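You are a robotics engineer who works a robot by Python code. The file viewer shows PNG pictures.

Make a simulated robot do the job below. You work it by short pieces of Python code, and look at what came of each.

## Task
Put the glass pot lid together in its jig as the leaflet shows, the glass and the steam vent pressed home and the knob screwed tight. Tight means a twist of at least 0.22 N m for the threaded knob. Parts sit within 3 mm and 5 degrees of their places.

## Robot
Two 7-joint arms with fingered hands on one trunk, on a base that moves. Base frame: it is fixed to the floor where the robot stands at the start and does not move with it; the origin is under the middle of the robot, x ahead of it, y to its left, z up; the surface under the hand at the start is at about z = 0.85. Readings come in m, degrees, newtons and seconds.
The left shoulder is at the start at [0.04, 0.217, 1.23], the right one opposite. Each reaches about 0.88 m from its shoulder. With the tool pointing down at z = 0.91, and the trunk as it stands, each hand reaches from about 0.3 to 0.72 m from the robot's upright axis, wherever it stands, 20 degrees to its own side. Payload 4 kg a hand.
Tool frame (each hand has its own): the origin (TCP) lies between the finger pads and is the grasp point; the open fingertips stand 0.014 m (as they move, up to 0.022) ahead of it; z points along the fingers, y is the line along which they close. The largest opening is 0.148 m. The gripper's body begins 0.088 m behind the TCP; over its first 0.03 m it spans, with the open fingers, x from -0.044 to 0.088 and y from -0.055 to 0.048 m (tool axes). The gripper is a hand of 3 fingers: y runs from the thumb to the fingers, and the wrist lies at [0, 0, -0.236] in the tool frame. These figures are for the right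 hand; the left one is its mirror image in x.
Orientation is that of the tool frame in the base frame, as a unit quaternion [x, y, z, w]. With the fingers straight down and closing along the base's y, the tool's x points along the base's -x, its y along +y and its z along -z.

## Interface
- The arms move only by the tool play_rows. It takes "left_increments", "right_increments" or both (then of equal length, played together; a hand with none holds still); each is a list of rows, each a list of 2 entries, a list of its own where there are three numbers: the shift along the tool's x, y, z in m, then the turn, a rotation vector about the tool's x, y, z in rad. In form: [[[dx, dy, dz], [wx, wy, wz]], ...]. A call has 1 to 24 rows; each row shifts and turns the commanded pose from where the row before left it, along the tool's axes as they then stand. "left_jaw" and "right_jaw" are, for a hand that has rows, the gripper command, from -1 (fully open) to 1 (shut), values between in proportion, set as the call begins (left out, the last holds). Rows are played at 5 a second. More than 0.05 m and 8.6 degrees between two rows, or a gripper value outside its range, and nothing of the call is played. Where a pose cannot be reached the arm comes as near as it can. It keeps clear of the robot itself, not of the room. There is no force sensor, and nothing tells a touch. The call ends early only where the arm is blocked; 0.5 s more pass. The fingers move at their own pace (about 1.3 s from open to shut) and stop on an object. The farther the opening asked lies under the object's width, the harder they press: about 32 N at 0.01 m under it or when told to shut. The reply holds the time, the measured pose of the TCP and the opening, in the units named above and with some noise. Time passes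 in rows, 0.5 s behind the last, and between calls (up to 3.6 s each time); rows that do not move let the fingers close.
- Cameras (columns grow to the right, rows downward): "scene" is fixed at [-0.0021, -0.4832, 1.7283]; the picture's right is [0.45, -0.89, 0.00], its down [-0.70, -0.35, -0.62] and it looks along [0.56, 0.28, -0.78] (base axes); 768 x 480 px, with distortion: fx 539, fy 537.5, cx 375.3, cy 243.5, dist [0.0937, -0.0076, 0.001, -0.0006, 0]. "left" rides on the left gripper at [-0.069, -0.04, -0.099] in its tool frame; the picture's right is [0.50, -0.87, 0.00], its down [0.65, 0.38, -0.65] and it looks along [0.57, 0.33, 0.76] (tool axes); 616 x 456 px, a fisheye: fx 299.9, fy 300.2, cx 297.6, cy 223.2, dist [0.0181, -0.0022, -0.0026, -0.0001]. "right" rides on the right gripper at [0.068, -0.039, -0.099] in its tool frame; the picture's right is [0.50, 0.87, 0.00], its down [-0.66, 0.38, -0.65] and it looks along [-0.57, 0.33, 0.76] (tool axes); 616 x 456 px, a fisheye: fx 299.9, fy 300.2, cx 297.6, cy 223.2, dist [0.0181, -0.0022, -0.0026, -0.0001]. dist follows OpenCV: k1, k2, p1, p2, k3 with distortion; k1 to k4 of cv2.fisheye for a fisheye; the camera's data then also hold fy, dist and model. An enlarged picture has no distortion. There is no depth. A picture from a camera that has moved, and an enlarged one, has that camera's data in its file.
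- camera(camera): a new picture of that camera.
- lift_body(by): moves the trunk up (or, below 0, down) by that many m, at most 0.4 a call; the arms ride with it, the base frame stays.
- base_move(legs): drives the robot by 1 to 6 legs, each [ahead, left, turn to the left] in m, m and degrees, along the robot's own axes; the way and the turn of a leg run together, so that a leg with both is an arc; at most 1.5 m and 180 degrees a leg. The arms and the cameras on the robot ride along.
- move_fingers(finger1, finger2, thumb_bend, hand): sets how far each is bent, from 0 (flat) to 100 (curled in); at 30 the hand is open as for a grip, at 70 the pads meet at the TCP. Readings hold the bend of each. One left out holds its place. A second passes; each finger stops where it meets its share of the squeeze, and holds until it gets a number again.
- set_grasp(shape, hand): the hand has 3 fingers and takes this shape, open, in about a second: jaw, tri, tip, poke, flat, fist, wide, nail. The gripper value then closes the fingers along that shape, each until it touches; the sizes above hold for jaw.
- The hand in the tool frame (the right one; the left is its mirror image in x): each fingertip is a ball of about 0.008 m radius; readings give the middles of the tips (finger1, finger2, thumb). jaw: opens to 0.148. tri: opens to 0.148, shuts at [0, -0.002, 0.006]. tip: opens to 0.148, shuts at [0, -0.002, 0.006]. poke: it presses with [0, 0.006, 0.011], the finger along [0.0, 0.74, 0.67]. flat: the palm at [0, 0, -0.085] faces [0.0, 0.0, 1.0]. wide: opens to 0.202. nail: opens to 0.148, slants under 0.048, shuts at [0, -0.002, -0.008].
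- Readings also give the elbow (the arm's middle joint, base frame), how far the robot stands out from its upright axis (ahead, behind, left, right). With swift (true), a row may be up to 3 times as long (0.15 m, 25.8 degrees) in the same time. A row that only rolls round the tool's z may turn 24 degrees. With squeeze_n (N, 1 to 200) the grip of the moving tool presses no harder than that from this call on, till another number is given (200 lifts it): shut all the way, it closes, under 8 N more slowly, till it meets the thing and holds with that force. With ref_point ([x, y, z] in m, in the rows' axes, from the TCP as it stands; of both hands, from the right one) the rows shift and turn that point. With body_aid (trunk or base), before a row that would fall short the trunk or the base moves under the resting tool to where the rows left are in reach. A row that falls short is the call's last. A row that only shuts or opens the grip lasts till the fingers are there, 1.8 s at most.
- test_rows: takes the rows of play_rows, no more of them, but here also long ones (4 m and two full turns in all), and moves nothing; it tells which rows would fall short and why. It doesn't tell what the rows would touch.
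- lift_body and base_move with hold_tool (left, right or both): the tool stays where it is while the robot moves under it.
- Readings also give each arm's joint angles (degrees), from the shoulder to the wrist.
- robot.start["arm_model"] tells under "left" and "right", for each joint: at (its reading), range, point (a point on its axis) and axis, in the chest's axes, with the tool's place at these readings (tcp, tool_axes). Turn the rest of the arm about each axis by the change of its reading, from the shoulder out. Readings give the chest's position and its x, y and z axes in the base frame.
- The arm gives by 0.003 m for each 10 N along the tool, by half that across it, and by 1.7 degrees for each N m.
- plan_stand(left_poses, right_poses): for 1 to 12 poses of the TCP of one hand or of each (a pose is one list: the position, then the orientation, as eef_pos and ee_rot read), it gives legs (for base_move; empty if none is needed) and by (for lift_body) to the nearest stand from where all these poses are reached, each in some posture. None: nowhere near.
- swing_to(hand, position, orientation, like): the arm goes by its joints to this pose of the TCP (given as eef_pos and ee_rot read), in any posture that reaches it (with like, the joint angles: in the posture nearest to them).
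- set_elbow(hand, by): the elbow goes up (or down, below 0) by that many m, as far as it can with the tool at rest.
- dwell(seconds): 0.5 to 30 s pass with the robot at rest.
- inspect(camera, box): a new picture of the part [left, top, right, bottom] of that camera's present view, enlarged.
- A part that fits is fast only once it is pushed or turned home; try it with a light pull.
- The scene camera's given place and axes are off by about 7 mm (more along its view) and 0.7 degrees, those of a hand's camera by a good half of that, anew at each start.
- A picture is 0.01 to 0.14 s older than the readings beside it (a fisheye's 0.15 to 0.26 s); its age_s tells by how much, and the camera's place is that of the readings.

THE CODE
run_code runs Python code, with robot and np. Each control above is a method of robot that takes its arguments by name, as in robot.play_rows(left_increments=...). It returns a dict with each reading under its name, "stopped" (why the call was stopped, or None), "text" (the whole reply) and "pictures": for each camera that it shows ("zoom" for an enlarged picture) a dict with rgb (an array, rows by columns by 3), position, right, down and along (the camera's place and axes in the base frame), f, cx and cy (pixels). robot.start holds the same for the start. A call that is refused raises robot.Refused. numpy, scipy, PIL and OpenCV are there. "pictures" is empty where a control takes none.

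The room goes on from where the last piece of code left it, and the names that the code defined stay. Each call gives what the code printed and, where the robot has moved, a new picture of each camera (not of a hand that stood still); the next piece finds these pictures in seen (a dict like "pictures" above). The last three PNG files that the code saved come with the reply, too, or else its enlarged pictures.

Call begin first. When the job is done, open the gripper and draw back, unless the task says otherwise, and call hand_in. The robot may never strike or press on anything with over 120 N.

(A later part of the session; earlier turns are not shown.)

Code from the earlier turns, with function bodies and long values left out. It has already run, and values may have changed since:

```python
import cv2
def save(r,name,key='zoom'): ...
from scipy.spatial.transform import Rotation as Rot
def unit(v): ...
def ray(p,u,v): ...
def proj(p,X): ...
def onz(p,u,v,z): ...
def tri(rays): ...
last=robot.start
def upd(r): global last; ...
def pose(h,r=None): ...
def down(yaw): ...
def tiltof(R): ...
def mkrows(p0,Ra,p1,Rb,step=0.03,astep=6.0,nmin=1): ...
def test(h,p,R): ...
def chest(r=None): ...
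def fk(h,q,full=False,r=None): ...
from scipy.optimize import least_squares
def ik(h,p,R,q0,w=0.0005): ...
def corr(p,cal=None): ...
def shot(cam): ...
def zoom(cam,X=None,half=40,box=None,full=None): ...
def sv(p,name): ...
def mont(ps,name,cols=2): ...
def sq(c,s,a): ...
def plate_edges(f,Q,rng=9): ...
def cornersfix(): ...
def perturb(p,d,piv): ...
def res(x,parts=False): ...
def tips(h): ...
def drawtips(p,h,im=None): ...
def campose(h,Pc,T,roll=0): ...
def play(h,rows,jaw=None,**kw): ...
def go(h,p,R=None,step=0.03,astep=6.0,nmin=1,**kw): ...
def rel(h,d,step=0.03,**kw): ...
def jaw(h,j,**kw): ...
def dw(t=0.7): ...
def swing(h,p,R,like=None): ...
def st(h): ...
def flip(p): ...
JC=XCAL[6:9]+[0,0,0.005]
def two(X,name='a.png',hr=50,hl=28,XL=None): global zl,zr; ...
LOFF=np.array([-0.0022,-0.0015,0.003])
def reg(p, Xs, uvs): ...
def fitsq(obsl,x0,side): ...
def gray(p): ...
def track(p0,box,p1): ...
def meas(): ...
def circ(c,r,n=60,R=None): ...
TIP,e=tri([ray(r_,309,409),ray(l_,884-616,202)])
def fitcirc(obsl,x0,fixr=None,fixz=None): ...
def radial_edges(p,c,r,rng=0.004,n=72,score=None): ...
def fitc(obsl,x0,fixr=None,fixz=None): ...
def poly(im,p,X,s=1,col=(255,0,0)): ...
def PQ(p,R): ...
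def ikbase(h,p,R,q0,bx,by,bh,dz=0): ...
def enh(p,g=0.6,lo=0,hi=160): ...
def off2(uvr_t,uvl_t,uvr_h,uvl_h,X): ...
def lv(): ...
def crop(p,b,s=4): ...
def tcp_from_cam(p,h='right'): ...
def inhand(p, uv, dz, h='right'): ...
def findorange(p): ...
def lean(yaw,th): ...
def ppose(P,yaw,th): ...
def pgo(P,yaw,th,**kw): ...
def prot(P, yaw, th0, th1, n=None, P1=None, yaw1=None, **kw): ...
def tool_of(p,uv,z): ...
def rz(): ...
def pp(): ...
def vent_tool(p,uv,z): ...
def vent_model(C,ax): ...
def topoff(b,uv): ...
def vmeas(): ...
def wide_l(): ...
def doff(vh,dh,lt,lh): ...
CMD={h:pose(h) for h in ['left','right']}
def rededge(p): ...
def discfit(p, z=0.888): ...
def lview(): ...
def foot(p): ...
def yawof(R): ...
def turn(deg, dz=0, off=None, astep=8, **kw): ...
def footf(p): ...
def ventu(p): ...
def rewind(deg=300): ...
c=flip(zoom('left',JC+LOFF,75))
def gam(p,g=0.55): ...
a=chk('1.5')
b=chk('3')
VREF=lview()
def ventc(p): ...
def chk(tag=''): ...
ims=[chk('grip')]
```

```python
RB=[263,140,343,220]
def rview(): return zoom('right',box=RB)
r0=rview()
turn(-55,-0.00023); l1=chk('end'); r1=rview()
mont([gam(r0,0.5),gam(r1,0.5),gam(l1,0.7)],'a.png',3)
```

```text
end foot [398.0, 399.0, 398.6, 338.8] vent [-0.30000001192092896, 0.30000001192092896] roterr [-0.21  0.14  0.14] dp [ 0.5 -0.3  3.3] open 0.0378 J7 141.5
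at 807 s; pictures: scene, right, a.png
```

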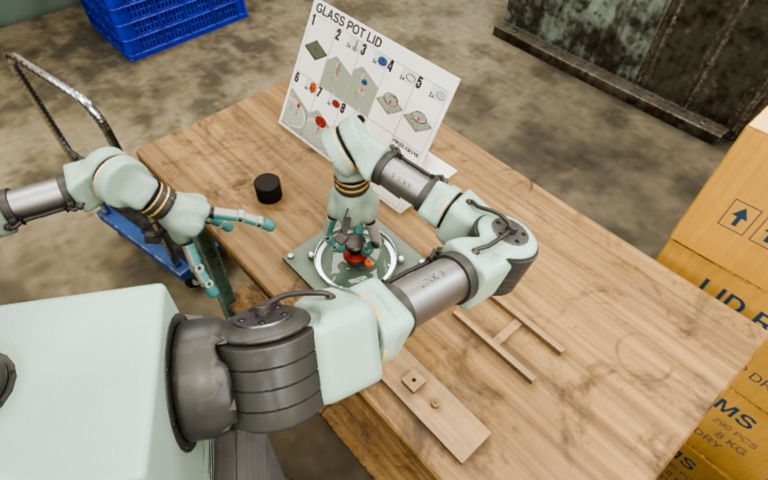

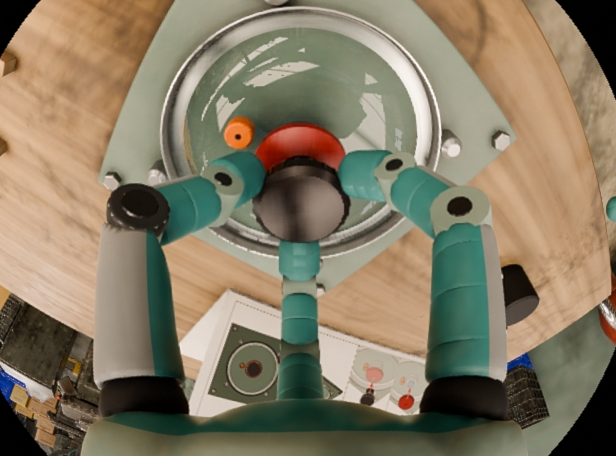

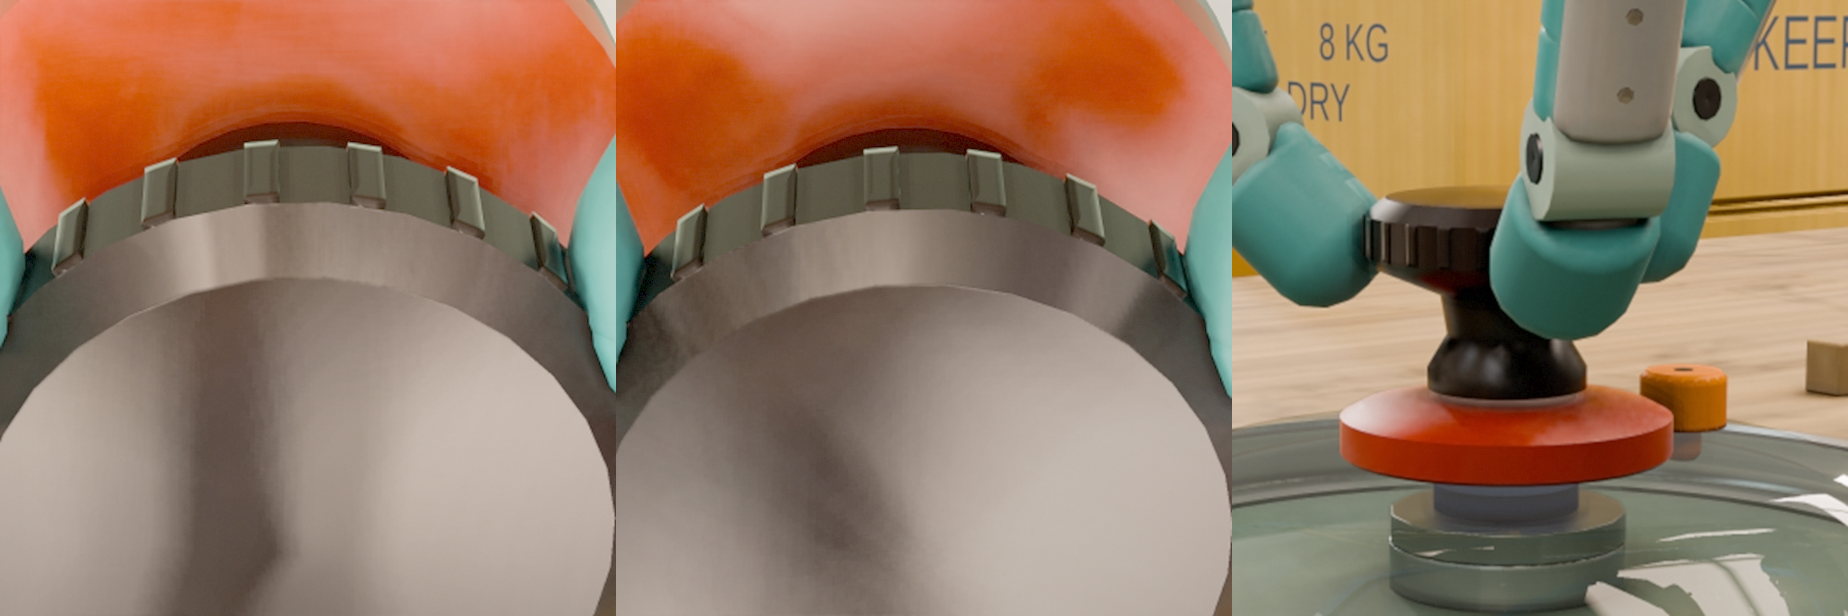

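```python
def ribshift(p0,p1):
    a=cv2.GaussianBlur(gam(p0,0.5).astype(np.float32),(0,0),1); b=cv2.GaussianBlur(gam(p1,0.5).astype(np.float32),(0,0),1)
    ga=np.abs(cv2.Sobel(a[...,1],cv2.CV_32F,1,0)); gb=np.abs(cv2.Sobel(b[...,1],cv2.CV_32F,1,0))
    T=ga[150:205,210:420]; S=gb[125:235,155:475]
    m=cv2.matchTemplate(S,T,cv2.TM_CCOEFF_NORMED); _,mx,_,(x,y)=cv2.minMaxLoc(m)
    return x-55,y-25,round(mx,2)
print(ribshift(r0,r1))
jaw('right',0.28); rel('right',[0,0,0.002],step=0.002); turn(295,astep=20)
jaw('right',1,squeeze_n=10); chk('grip')
rel('right',[0,0,-0.002],step=0.001); chk('press'); rprev=r0=rview(); tot=0
for i in range(12):
    turn(-20,-0.00008,astep=5); tot+=20; l=chk(tot); r=rview(); s=ribshift(rprev,r); print('    rib',s,ribshift(r0,r)); rprev=r
    if abs(ventc(l)[0])>4 or abs(s[0])>14: break
mont([gam(r0,0.5),gam(r,0.5),gam(l,0.7)],'a.png',3)
```

```text
(4, 7, 0.89)
grip foot [397.0, 398.2, 396.9, 336.5] vent [0.20000000298023224, -0.0] roterr [-0.16 -0.02  0.18] dp [0.4 1.2 2.7] open 0.0377 J7 -134.5
press foot [396.5, 397.8, 397.8, 338.4] vent [0.20000000298023224, 0.10000000149011612] roterr [ 0.02 -0.16  0.18] dp [0.9 1.2 5. ] open 0.0381 J7 -134.5
20 foot [397.3, 398.5, 398.3, 338.4] vent [0.5, -0.10000000149011612] roterr [-0.01 -0.16  0.46] dp [1.1 1.3 5. ] open 0.0384 J7 -115.6
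    rib (-4, 2, 0.89) (-4, 2, 0.89)
40 foot [399.6, 400.7, 400.1, 339.7] vent [-0.5, 0.20000000298023224] roterr [-0.12  0.2   0.26] dp [0.9 1.4 5.1] open 0.0374 J7 -96.5
    rib (-2, -6, 0.91) (-6, -4, 0.9)
60 foot [398.8, 400.1, 399.9, 339.8] vent [0.0, 0.10000000149011612] roterr [0.02 0.25 0.31] dp [ 0.2 -0.5  5.1] open 0.0383 J7 -77.6
    rib (0, 3, 0.94) (-6, -2, 0.9)
80 foot [400.1, 401.1, 400.2, 398.9] vent [-0.5, 0.30000001192092896] roterr [-0.04  0.22  0.37] dp [-0.  -0.4  5.1] open 0.038 J7 -58.2
    rib (3, -2, 0.93) (-3, -3, 0.89)
100 foot [400.3, 401.8, 400.3, 399.0] vent [-0.5, 0.20000000298023224] roterr [-0.23  0.23  0.41] dp [-0.  -0.2  5.2] open 0.037 J7 -39.4
    rib (1, 1, 0.92) (-2, -3, 0.9)
120 foot [400.7, 402.7, 402.0, 341.5] vent [-0.0, 0.30000001192092896] roterr [-0.19  0.26  0.28] dp [-1.4  0.1  4.1] open 0.0375 J7 -20.2
    rib (-5, -2, 0.89) (-7, -5, 0.81)
140 foot [406.4, 407.8, 402.4, 341.3] vent [-0.6000000238418579, 0.5] roterr [-0.18  0.18  0.3 ] dp [-1.3  0.4  4.2] open 0.0374 J7 -0.7
    rib (2, -2, 0.94) (-5, -7, 0.81)
160 foot [400.4, 401.8, 400.9, 340.8] vent [-0.20000000298023224, 0.4000000059604645] roterr [-0.04  0.16  0.61] dp [-0.8 -0.   4.2] open 0.0372 J7 17.8
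    rib (5, 2, 0.9) (0, -4, 0.87)
180 foot [400.5, 401.6, 400.7, 341.8] vent [0.20000000298023224, 0.20000000298023224] roterr [0.   0.   0.66] dp [-0.8  0.2  4. ] open 0.0381 J7 37.0
    rib (-3, -4, 0.9) (-3, -8, 0.76)
200 foot [407.5, 408.8, 410.7, 402.0] vent [-0.20000000298023224, 0.30000001192092896] roterr [0.17 0.15 0.13] dp [-0.7  0.6  4.3] open 0.0378 J7 55.7
    rib (3, 1, 0.93) (0, -8, 0.78)
220 foot [408.4, 410.5, 411.5, 410.1] vent [-0.10000000149011612, 0.20000000298023224] roterr [-0.02  0.26  0.26] dp [-0.6 -0.2  4.6] open 0.0378 J7 74.0
    rib (-2, -1, 0.89) (-3, -10, 0.75)
240 foot [401.0, 407.9, 408.5, 407.7] vent [0.4000000059604645, -0.10000000149011612] roterr [-0.25  0.02  0.31] dp [-0.2  0.9  5.2] open 0.0379 J7 92.5
    rib (-1, 0, 0.9) (-4, -9, 0.74)
at 839 s; pictures: scene, right, a.png
```

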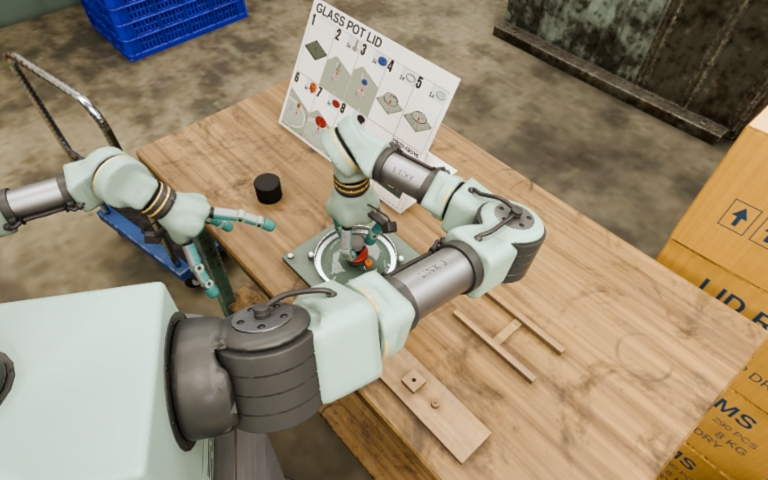

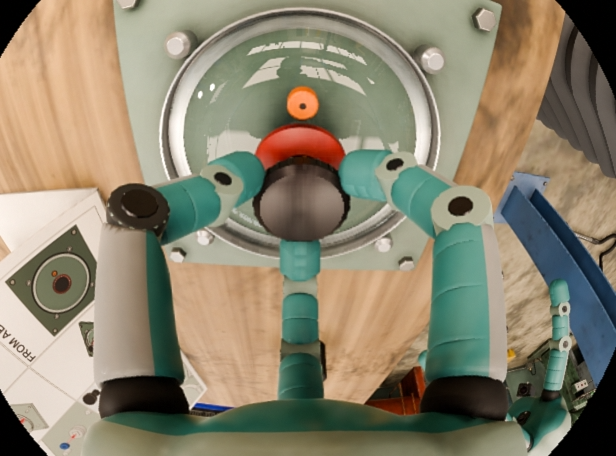

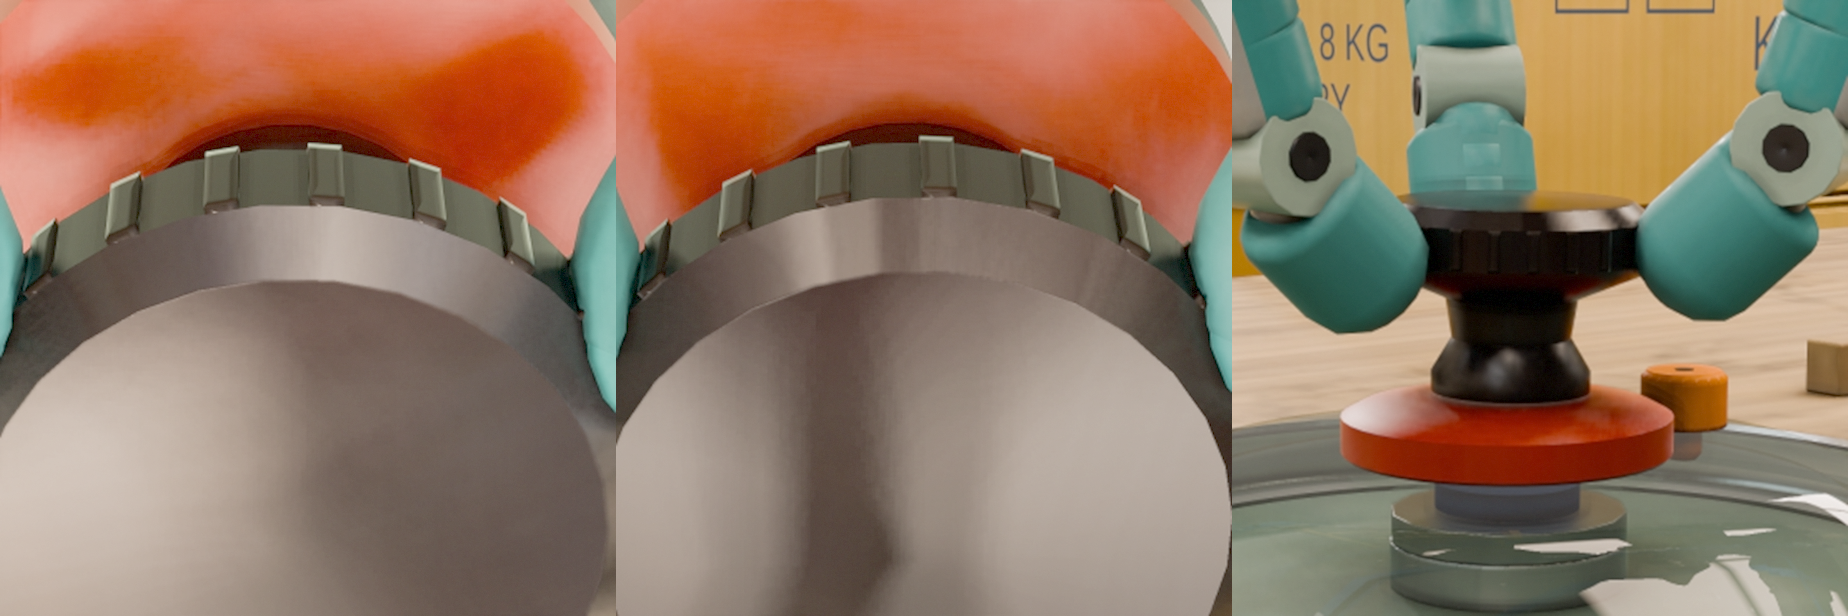

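```python
jaw('right',0.28); rel('right',[0,0,0.0025],step=0.002); turn(240,astep=20)
jaw('right',1,squeeze_n=10); chk('grip')
rel('right',[0,0,-0.002],step=0.001); chk('press'); rprev=r0=rview(); tot=0
for i in range(16):
    turn(-10,-0.00003,astep=4); tot+=10; l=chk(tot); r=rview(); s=ribshift(rprev,r); s0=ribshift(r0,r); print('    rib',s,s0); rprev=r
    if abs(ventc(l)[0])>4 or abs(s[0])>12 or abs(s0[0])>20: break
mont([gam(r0,0.5),gam(r,0.5),gam(l,0.7)],'a.png',3)
```

```text
grip foot [405.0, 407.0, 407.8, 344.3] vent [0.699999988079071, -0.10000000149011612] roterr [-0.25  0.06  0.5 ] dp [-0.4  1.1  4.4] open 0.0384 J7 -134.9
press foot [407.9, 410.5, 409.5, 343.8] vent [-0.20000000298023224, 0.30000001192092896] roterr [-0.25  0.06  0.5 ] dp [0.2 0.9 4.5] open 0.0393 J7 -134.9
10 foot [408.0, 408.8, 410.3, 409.6] vent [0.10000000149011612, 0.30000001192092896] roterr [-0.24  0.08  0.27] dp [-1.6  0.8  4.8] open 0.0389 J7 -125.1
    rib (-3, 0, 0.91) (-3, 0, 0.91)
20 foot [408.5, 410.2, 410.6, 409.8] vent [-0.10000000149011612, 0.30000001192092896] roterr [-0.23  0.26  0.3 ] dp [-1.5  0.9  4.7] open 0.0389 J7 -115.4
    rib (0, 2, 0.95) (-3, 2, 0.87)
30 foot [408.7, 409.6, 409.7, 345.0] vent [-0.800000011920929, 0.699999988079071] roterr [-0.23  0.12  0.43] dp [0.3 0.9 5.6] open 0.0389 J7 -106.3
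    rib (-1, 0, 0.92) (-4, 2, 0.88)
40 foot [410.4, 412.0, 411.3, 345.2] vent [-0.30000001192092896, 0.20000000298023224] roterr [-0.22  0.14  0.52] dp [0.2 0.9 5.8] open 0.0389 J7 -96.7
    rib (1, 0, 0.9) (-3, 2, 0.88)
50 foot [407.5, 409.5, 410.6, 409.8] vent [0.5, 0.10000000149011612] roterr [-0.   -0.26  0.57] dp [-0.9 -0.9  6. ] open 0.0388 J7 -86.6
    rib (-1, -3, 0.94) (-4, -1, 0.85)
60 foot [405.6, 407.3, 409.0, 407.6] vent [0.5, -0.10000000149011612] roterr [-0.11 -0.04  0.31] dp [-0.7 -1.4  6.1] open 0.0388 J7 -77.1
    rib (0, 1, 0.93) (-3, 0, 0.82)
70 foot [406.5, 407.9, 409.5, 407.9] vent [-0.10000000149011612, 0.20000000298023224] roterr [-0.03  0.11  0.27] dp [-0.8 -1.1  6. ] open 0.039 J7 -67.6
    rib (5, 0, 0.91) (1, -1, 0.83)
80 foot [407.9, 411.5, 412.2, 409.2] vent [-0.30000001192092896, 0.10000000149011612] roterr [0.11 0.02 0.26] dp [-0.8 -0.8  5.7] open 0.0391 J7 -58.1
    rib (-1, 3, 0.92) (0, 2, 0.83)
90 foot [407.7, 409.8, 410.9, 409.2] vent [-0.30000001192092896, 0.4000000059604645] roterr [-0.14  0.22  0.74] dp [-1.2 -0.9  5.9] open 0.0391 J7 -48.9
    rib (0, -1, 0.94) (0, 1, 0.77)
100 foot [410.8, 412.4, 412.3, 409.8] vent [-0.5, 0.20000000298023224] roterr [0.   0.   0.64] dp [-0.1  0.5  5. ] open 0.0391 J7 -39.4
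    rib (0, 2, 0.91) (0, 2, 0.78)
110 foot [409.6, 410.6, 409.2, 344.7] vent [-0.30000001192092896, 0.4000000059604645] roterr [-0.1   0.24  0.09] dp [0.1 0.6 4.9] open 0.0391 J7 -29.7
    rib (0, 0, 0.94) (0, 2, 0.79)
120 foot [408.2, 409.4, 409.1, 343.7] vent [-0.0, 0.20000000298023224] roterr [0.02 0.11 0.39] dp [0.2 0.3 5.2] open 0.0391 J7 -20.4
    rib (1, 0, 0.9) (1, 2, 0.84)
130 foot [408.0, 408.9, 410.3, 345.3] vent [0.10000000149011612, 0.10000000149011612] roterr [-0.06  0.25  0.23] dp [-0.4  0.4  5.1] open 0.0394 J7 -10.7
    rib (-1, 1, 0.84) (0, 3, 0.74)
140 foot [408.3, 409.3, 410.2, 345.0] vent [-0.8999999761581421, 1.100000023841858] roterr [-0.29  0.22  0.19] dp [-0.   0.4  4.9] open 0.0397 J7 -0.6
    rib (1, 2, 0.92) (1, 4, 0.76)
150 foot [407.3, 408.3, 408.5, 343.7] vent [-0.30000001192092896, 0.4000000059604645] roterr [-0.12  0.3   0.82] dp [0.2 0.5 5. ] open 0.0393 J7 8.3
    rib (0, -1, 0.95) (1, 3, 0.79)
160 foot [406.8, 407.9, 407.6, 342.9] vent [-0.10000000149011612, 0.20000000298023224] roterr [0.06 0.1  0.26] dp [0.8 1.1 5.8] open 0.0381 J7 18.2
    rib (-1, -3, 0.88) (0, 0, 0.8)
at 874 s; pictures: scene, right, a.png
```

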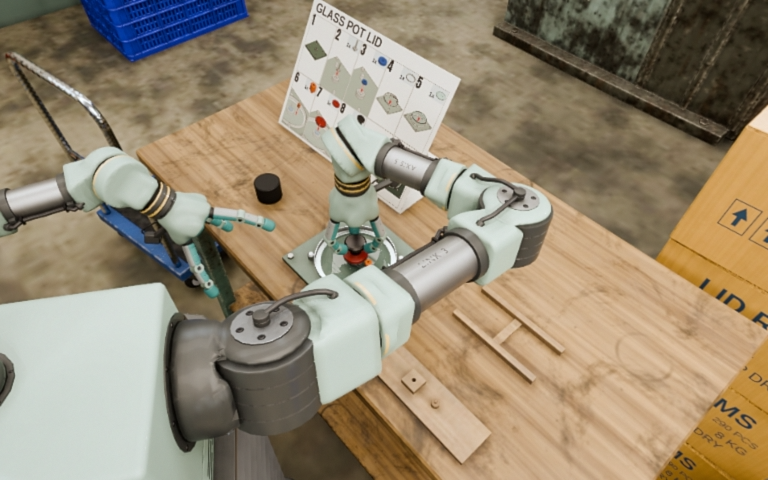

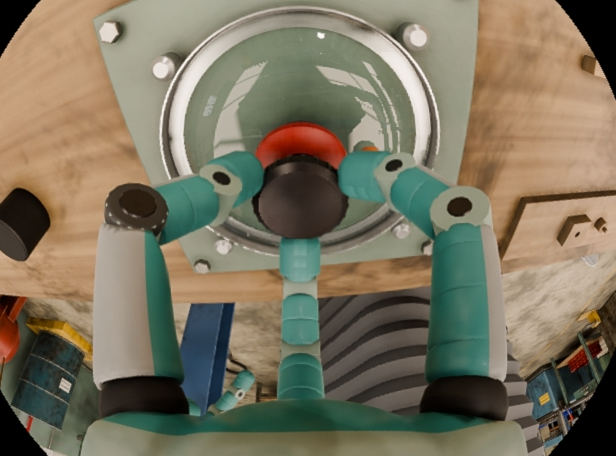

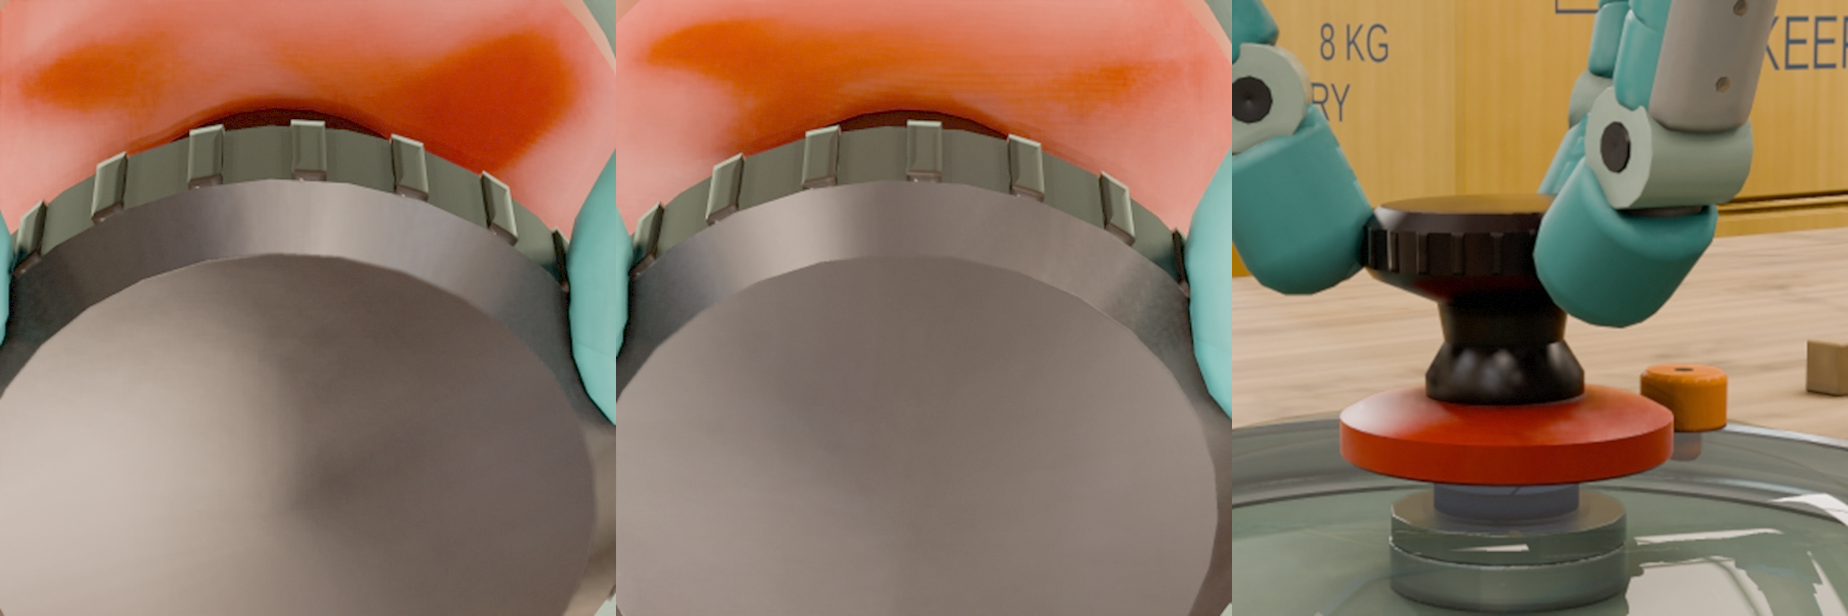

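```python
def chk(tag=''):
    dw(0.5); p=lview(); P,R=pose('right'); e=np.degrees((R*CMD['right'][1].inv()).as_rotvec())
    print(tag,'vent',np.round(ventc(p),1),'rz',e[2].round(2),'P',P.round(4),'open',last['right_opening'],'J7',last['right_joint angles'][6],end=' '); return p
rel('right',[0,0,-0.001],step=0.001); chk('press'); rprev=r0=rview(); print()
for i in range(12):
    turn(-10,-0.00004,astep=4); tot+=10; l=chk(tot); r=rview(); s=ribshift(rprev,r); s0=ribshift(r0,r); print('    rib',s,s0); rprev=r
    if abs(ventc(l)[0])>4 or abs(s[0])>12 or abs(s0[0])>20: break
mont([gam(r0,0.5),gam(r,0.5),gam(l,0.7)],'a.png',3)
```

```text
press vent [-1.2  0.6] rz 0.36 P [ 0.5581 -0.1505  0.9208] open 0.0385 J7 18.4 
170 vent [-1.   0.8] rz 0.75 P [ 0.5585 -0.1505  0.9209] open 0.0381 J7 27.5     rib (1, 1, 0.88) (1, 1, 0.88)
180 vent [-0.9  0.7] rz 0.66 P [ 0.5582 -0.1507  0.9208] open 0.0381 J7 36.8     rib (-1, 0, 0.89) (0, 1, 0.92)
190 vent [-1.   0.6] rz 0.43 P [ 0.5573 -0.1511  0.9214] open 0.0381 J7 46.3     rib (1, 1, 0.91) (1, 2, 0.88)
200 vent [-0.7  0.5] rz 0.78 P [ 0.5571 -0.1513  0.9214] open 0.0381 J7 55.4     rib (-2, -1, 0.91) (0, 2, 0.86)
210 vent [-0.9  0.6] rz 0.75 P [ 0.5575 -0.1511  0.9214] open 0.0386 J7 64.7     rib (5, 4, 0.9) (5, 6, 0.87)
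220 vent [-0.7  0.6] rz 0.77 P [ 0.5573 -0.1511  0.9212] open 0.0386 J7 74.0     rib (0, 1, 0.84) (4, 6, 0.84)
230 vent [-0.7  0.6] rz 0.72 P [ 0.5575 -0.1509  0.9212] open 0.0386 J7 83.0     rib (0, 0, 0.9) (4, 6, 0.84)
240 vent [-0.2  0.2] rz 0.82 P [ 0.5575 -0.1508  0.9213] open 0.0386 J7 92.1     rib (0, -1, 0.85) (4, 5, 0.86)
250 vent [0.  0.2] rz 0.77 P [ 0.5578 -0.1513  0.921 ] open 0.0395 J7 101.0     rib (2, 4, 0.88) (6, 9, 0.84)
260 vent [-0.   0.5] rz 0.84 P [ 0.5585 -0.1504  0.9202] open 0.0398 J7 109.9     rib (-5, -3, 0.88) (0, 6, 0.86)
270 vent [0.1 0.4] rz 0.74 P [ 0.5572 -0.1506  0.9198] open 0.0404 J7 119.3     rib (-4, 0, 0.88) (-3, 6, 0.83)
280 vent [0.2 0.3] rz 0.75 P [ 0.5569 -0.1507  0.9198] open 0.0402 J7 128.2     rib (1, 2, 0.87) (-2, 8, 0.85)
at 894 s; pictures: scene, right, a.png
```

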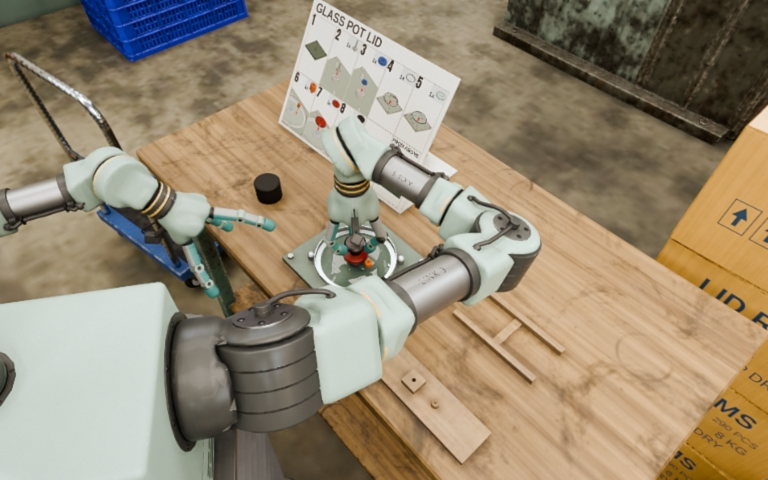

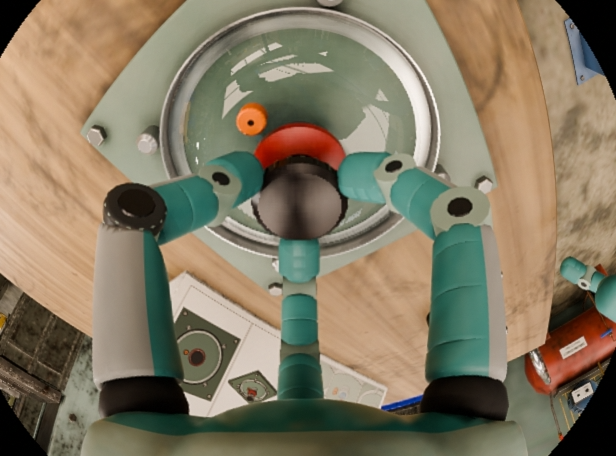

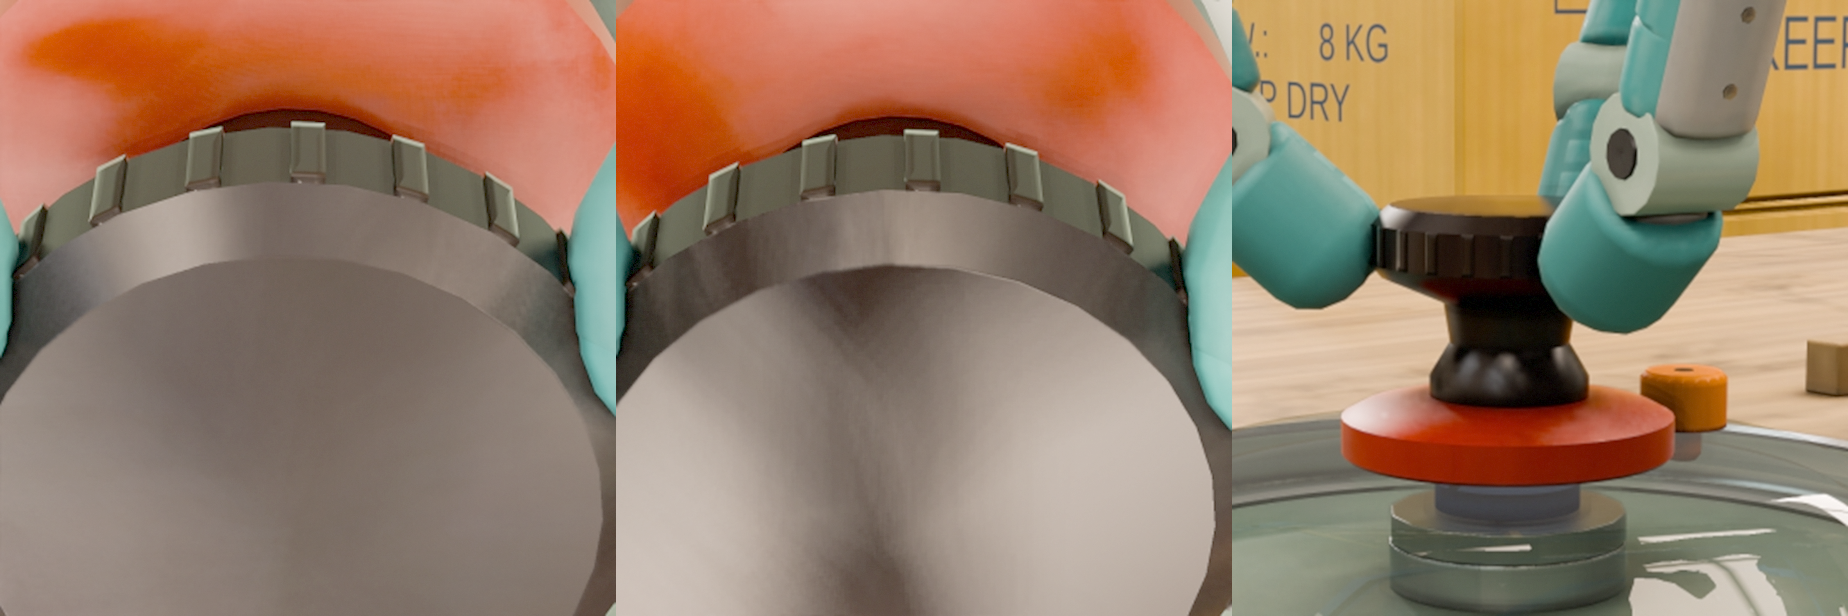

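```python
BOLTS=[np.array([JC[0],JC[1],0.866])+Rot.from_euler('z',a,degrees=True).apply([0.1345,0,0]) for a in (24,114,204,294)]
PINS=[np.array([JC[0],JC[1],0.875])+Rot.from_euler('z',a,degrees=True).apply([0.091,0,0]) for a in (24,114,204,294)]
def snap(boxes): return [zoom('right',box=b) for b in boxes]
def mkboxes(uvs,h=38): return [[int(u-h),int(v-h),int(u+h),int(v+h)] for u,v in uvs]
def motion(S0,S1,zs,half=70):
    Xs=[];rays=[];sc=[]
    for p0,p1,z in zip(S0,S1,zs):
        d,m=track(p0,(308-half,308-half,308+half,308+half),p1); sc.append((d.round(1).tolist(),m))
        Xs.append(onz(p0,308,308,z)); rays.append(ray(p0,308+d[0],308+d[1]))
    C=pose('right')[0]
    def f(x):
        Rr=Rot.from_rotvec(x[:3]); out=[]
        for X,(o,d) in zip(Xs,rays):
            Y=Rr.apply(X-C)+C+x[3:]-o; out+=list(np.cross(Y/np.linalg.norm(Y),d)*1800)
        return np.array(out)
    s=least_squares(f,np.zeros(6),x_scale=0.001)
    print('hand rot deg',(-np.degrees(s.x[:3])).round(3),'shift mm',(-s.x[3:]*1000).round(2),'res',np.abs(s.fun).max().round(2)); return -s.x,sc
f=shot('right'); print(proj(f,BOLTS).round(0),proj(f,PINS).round(0))
BX=mkboxes([(96,135),(149,139),(485,185),(274,289),(197,357),(560,45)]); ZS=[0.866,0.875,0.866,0.866,0.90,0.0]
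S0=snap(BX); S0b=snap(BX)
motion(S0[:4],S0b[:4],ZS)
jaw('right',0.28); dw(0.5); S1=snap(BX)
print(motion(S0[:4],S1[:4],ZS)[1]); l=chk('open')
mont(S0[:4]+S1[:4],'a.png',4); sv(gam(l,0.6),'b.png')
```

```text
[[276. 291.]
 [485. 186.]
 [344. -87.]
 [ 94. 136.]] [[281. 267.]
 [441. 183.]
 [331.  -9.]
 [146. 145.]]
hand rot deg [-0.002 -0.    -0.   ] shift mm [-0.  0.  0.] res 0.02
hand rot deg [-0.018  0.104 -0.026] shift mm [-0.34 -0.09 -0.6 ] res 0.1
[([-2.5, 5.800000190734863], 0.99), ([-2.700000047683716, 7.599999904632568], 0.99), ([0.0, 4.800000190734863], 0.85), ([-1.100000023841858, 8.399999618530273], 0.99)]
open vent [0.5 0. ] rz 0.64 P [ 0.5574 -0.1509  0.9187] open 0.0549 J7 128.2
at 897 s; pictures: scene, right, b.png
```

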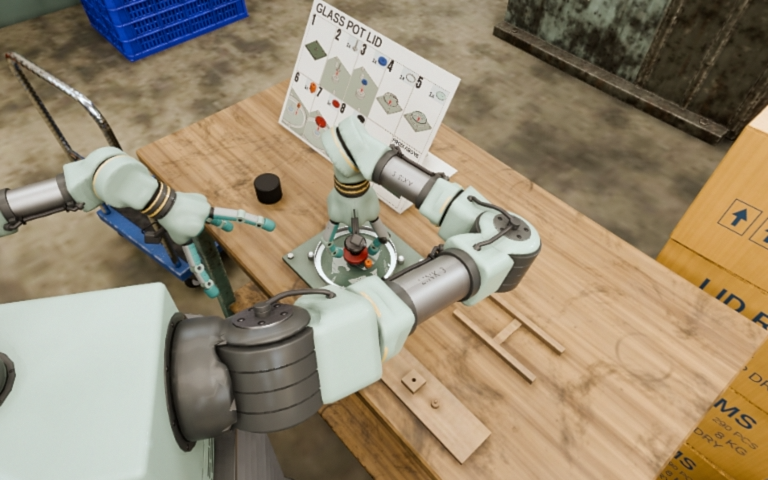

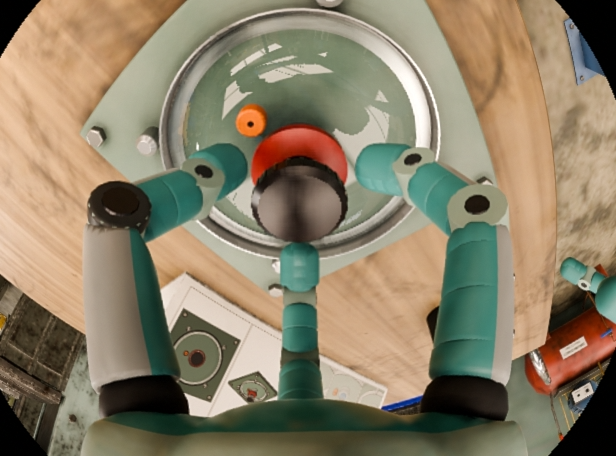

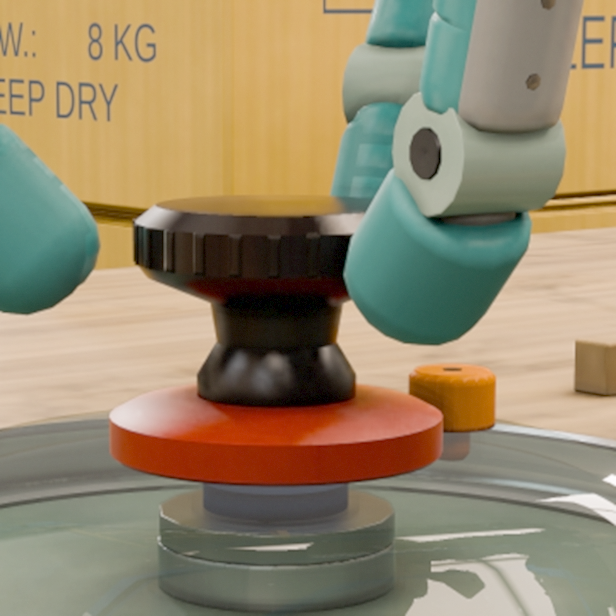

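```python
rel('right',[0,0,0.0005],step=0.002); turn(280,astep=20)
jaw('right',1,squeeze_n=10); chk('grip'); print()
rel('right',[0,0,-0.002],step=0.001); chk('press'); rprev=r0=rview(); tot=0; print()
for i in range(24):
    turn(-10,-0.00004,astep=4); tot+=10; l=chk(tot); r=rview(); s=ribshift(rprev,r); s0=ribshift(r0,r); print('    rib',s,s0); rprev=r
    if abs(ventc(l)[0])>4 or abs(s[0])>12 or abs(s0[0])>20: break
mont([gam(r0,0.5),gam(r,0.5),gam(l,0.7)],'a.png',3)
```

```text
grip vent [ 1.2 -0.4] rz 0.34 P [ 0.5584 -0.1504  0.9201] open 0.0406 J7 -134.6 
press vent [ 0.6 -0.3] rz 0.34 P [ 0.5579 -0.1516  0.9212] open 0.0406 J7 -134.5 
10 vent [-0.4  0.5] rz 0.84 P [ 0.5579 -0.1519  0.921 ] open 0.0407 J7 -125.4     rib (-5, -2, 0.92) (-5, -2, 0.92)
20 vent [-0.2  0.4] rz 0.78 P [ 0.5584 -0.1517  0.9211] open 0.0398 J7 -115.9     rib (3, 5, 0.91) (-2, 3, 0.93)
30 vent [-1.1  0.7] rz 0.85 P [ 0.5579 -0.1499  0.9188] open 0.04 J7 -106.6     rib (0, -2, 0.94) (-2, 2, 0.9)
40 vent [ 0.2 -0.1] rz 0.83 P [ 0.5575 -0.1501  0.9188] open 0.0404 J7 -96.8     rib (2, -1, 0.95) (0, 1, 0.9)
50 vent [-0.9  0.5] rz 0.87 P [ 0.5578 -0.1502  0.9186] open 0.0403 J7 -87.5     rib (-1, 2, 0.94) (-2, 2, 0.9)
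60 vent [-1.   0.7] rz 0.92 P [ 0.5577 -0.1503  0.9185] open 0.0406 J7 -77.7     rib (3, 2, 0.94) (1, 4, 0.91)
70 vent [-1.1  0.8] rz 0.88 P [ 0.5577 -0.1502  0.9187] open 0.0406 J7 -68.2     rib (0, -1, 0.96) (1, 3, 0.89)
80 vent [-1.   0.5] rz 0.84 P [ 0.5575 -0.1501  0.9185] open 0.0406 J7 -58.5     rib (3, 2, 0.94) (4, 5, 0.87)
90 vent [-1.4  0.5] rz 0.97 P [ 0.5576 -0.1502  0.9184] open 0.0406 J7 -49.3     rib (-1, 1, 0.95) (3, 6, 0.88)
100 vent [-0.8  0.6] rz 0.86 P [ 0.5576 -0.1503  0.9186] open 0.0405 J7 -39.4     rib (1, -2, 0.89) (4, 4, 0.86)
110 vent [-1.6  0.7] rz 0.78 P [ 0.5574 -0.1499  0.9184] open 0.0404 J7 -29.9     rib (4, 3, 0.93) (8, 7, 0.88)
120 vent [-1.1  0.6] rz 0.98 P [ 0.5575 -0.15    0.9184] open 0.0404 J7 -19.8     rib (-2, -1, 0.96) (7, 7, 0.87)
130 vent [-0.8  0.7] rz 0.93 P [ 0.5568 -0.1522  0.9187] open 0.0404 J7 -10.3     rib (-4, -5, 0.95) (2, 1, 0.84)
140 vent [-1.3  0.6] rz 1.06 P [ 0.5569 -0.1521  0.9187] open 0.0403 J7 -1.1     rib (0, 1, 0.97) (2, 3, 0.84)
150 vent [-1.3  0.6] rz 1.23 P [ 0.5569 -0.1521  0.9187] open 0.0403 J7 8.3     rib (-1, -1, 0.94) (2, 3, 0.84)
160 vent [-1.6  0.8] rz 1.28 P [ 0.5569 -0.152   0.9187] open 0.0403 J7 17.5     rib (-1, -1, 0.95) (1, 2, 0.82)
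170 vent [-1.9  0.9] rz 1.16 P [ 0.5566 -0.152   0.9186] open 0.0403 J7 27.2     rib (-5, -3, 0.96) (-4, -1, 0.82)
180 vent [-1.7  0.8] rz 0.98 P [ 0.5567 -0.1519  0.9186] open 0.0403 J7 36.6     rib (0, 0, 0.94) (-4, -1, 0.78)
190 vent [-1.5  0.9] rz 0.92 P [ 0.5566 -0.1518  0.9187] open 0.0401 J7 46.0     rib (-2, -2, 0.91) (-7, -4, 0.8)
200 vent [-1.1  0.5] rz 1.35 P [ 0.5568 -0.152   0.9186] open 0.0401 J7 54.8     rib (-2, 2, 0.89) (-9, -2, 0.75)
210 vent [-0.8  0.5] rz 1.17 P [ 0.5567 -0.1519  0.9189] open 0.0401 J7 64.4     rib (2, -1, 0.89) (-7, -3, 0.82)
220 vent [-1.7  0.8] rz 1.18 P [ 0.5568 -0.1517  0.9187] open 0.0401 J7 73.7     rib (-4, 0, 0.84) (-10, -3, 0.76)
230 vent [0.3 0.3] rz 1.13 P [ 0.5569 -0.1518  0.9188] open 0.0398 J7 82.7     rib (-4, -2, 0.9) (-14, -5, 0.73)
240 vent [-1.1  0.6] rz 1.18 P [ 0.558  -0.1517  0.9193] open 0.0397 J7 91.8     rib (-8, 0, 0.8) (-23, -7, 0.63)
at 942 s; pictures: scene, right, a.png
```

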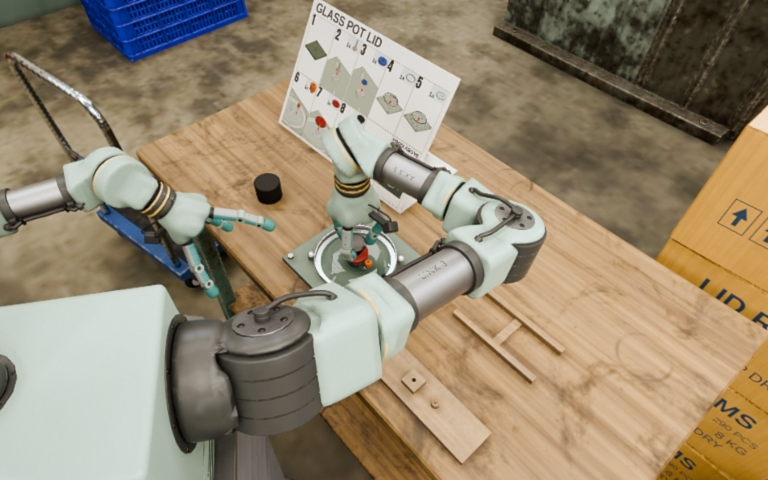

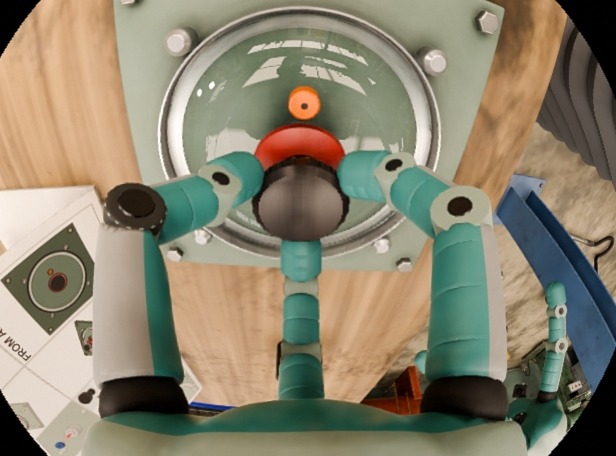

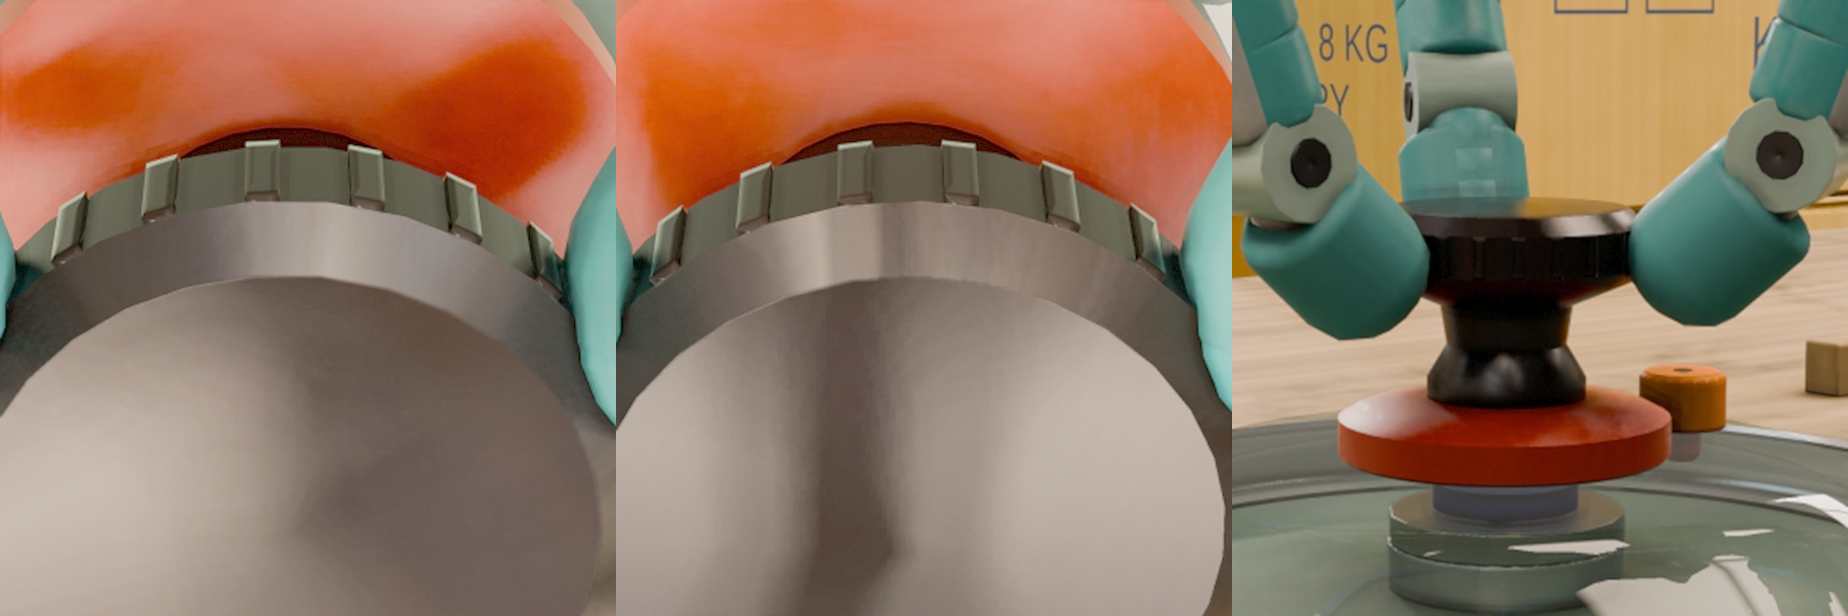

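```python
BX=mkboxes([(179,42),(433,62),(487,40),(175,254),(404,264)]); ZS=[0.875,0.875,0.866,0.866,0.866]
def mkboxes(uvs,h=38): 
    out=[]
    for u,v in uvs:
        u=np.clip(u,h,616-h); v=np.clip(v,h,456-h); out.append([int(u-h),int(v-h),int(u+h),int(v+h)])
    return out
BX=mkboxes([(179,42),(433,62),(487,40),(175,254),(404,264)])
S0=snap(BX); l0=lview(); ra=rview()
jaw('right',0.28); dw(0.5); S1=snap(BX); rb=rview()
print(motion(S0,S1,ZS,half=60)[1]); l=chk('open'); print(ribshift(ra,rb))
mont([gam(l0,0.6),gam(l,0.6)],'a.png')
```

```text
hand rot deg [ 0.006  0.076 -0.338] shift mm [ 0.08  0.36 -1.58] res 0.34
[([-12.800000190734863, 1.2000000476837158], 0.99), ([5.400000095367432, -8.199999809265137], 0.99), ([8.399999618530273, -10.800000190734863], 1.0), ([-0.4000000059604645, 12.800000190734863], 0.99), ([10.300000190734863, 4.800000190734863], 1.0)]
open vent [0.4 0.1] rz 0.92 P [ 0.5579 -0.1511  0.917 ] open 0.0528 J7 92.3 (-6, 8, 0.74)
at 945 s; pictures: scene, right, a.png
```

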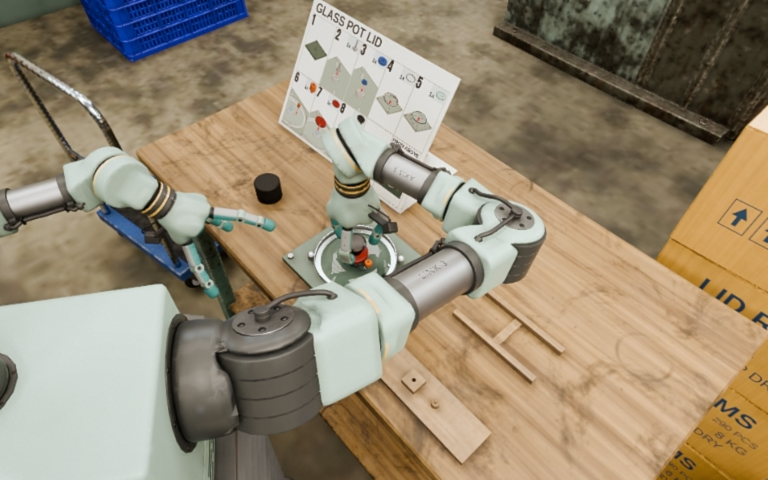

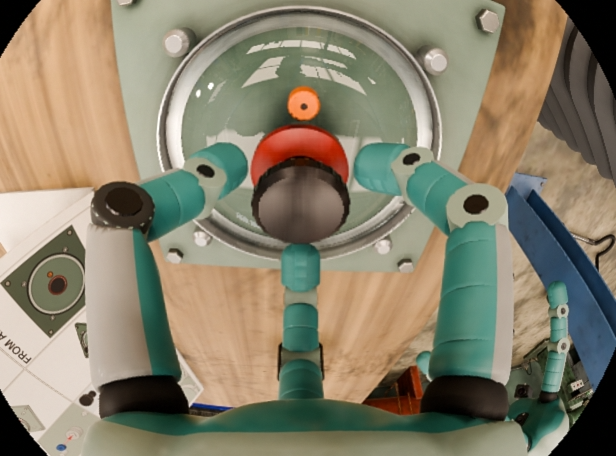

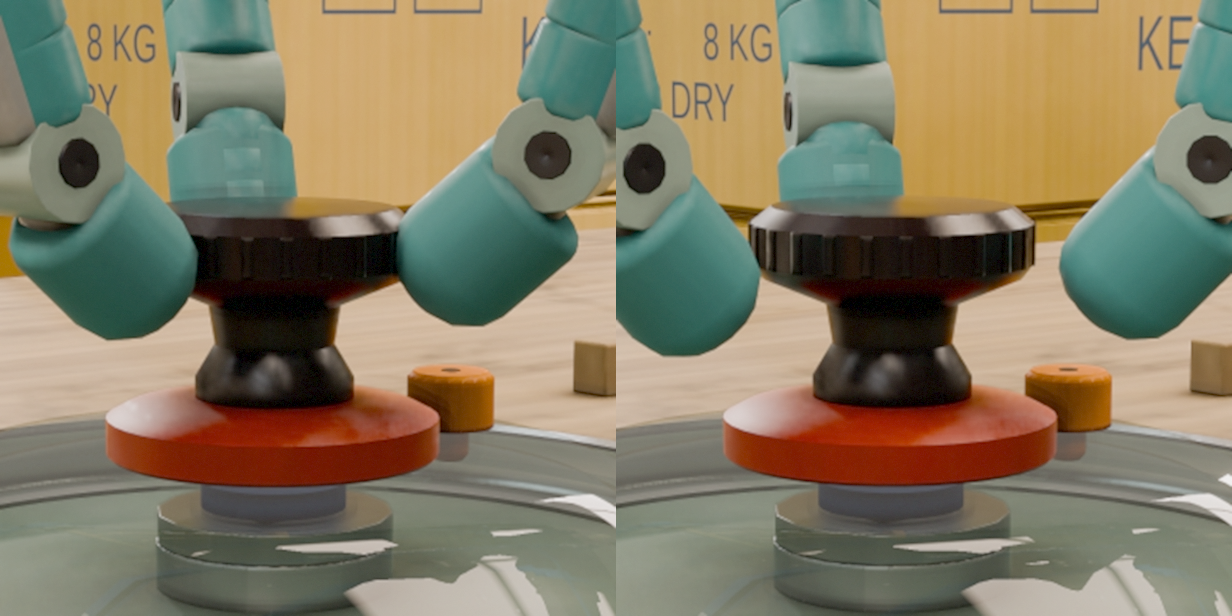

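```python
rel('right',[0,0,0.0007],step=0.002); turn(50,astep=10)
jaw('right',1,squeeze_n=20); dw(0.5); chk('grip'); print()
rel('right',[0,0,-0.002],step=0.001); chk('press'); rprev=r0=rview(); tot=0; print()
for i in range(5):
    turn(-10,-0.00004,astep=4); tot+=10; l=chk(tot); r=rview(); s=ribshift(rprev,r); s0=ribshift(r0,r); print('    rib',s,s0); rprev=r
    if abs(ventc(l)[0])>5 or abs(s[0])>25: break
if tot==50:
    S0=snap(BX); l0=lview(); ra=rview()
    jaw('right',0.28); dw(0.5); S1=snap(BX); rb=rview()
    x,sc=motion(S0,S1,ZS,half=60); print(sc,'torque',np.degrees(x[2])/-1.7); l=chk('open'); print(ribshift(ra,rb))
    mont([gam(l0,0.6),gam(l,0.6)],'a.png')
else: sv(gam(l,0.6),'a.png')
```

```text
grip vent [ 2.1 -0.6] rz 0.92 P [ 0.5578 -0.1509  0.9196] open 0.0369 J7 46.2 
press vent [ 0.4 -0.2] rz 0.75 P [ 0.5576 -0.1507  0.9194] open 0.0365 J7 46.4 
10 vent [1.4 0.2] rz 1.35 P [ 0.5571 -0.1502  0.9185] open 0.0363 J7 55.0     rib (-28, -22, 0.58) (-28, -22, 0.58)
at 953 s; pictures: scene, right, a.png
```

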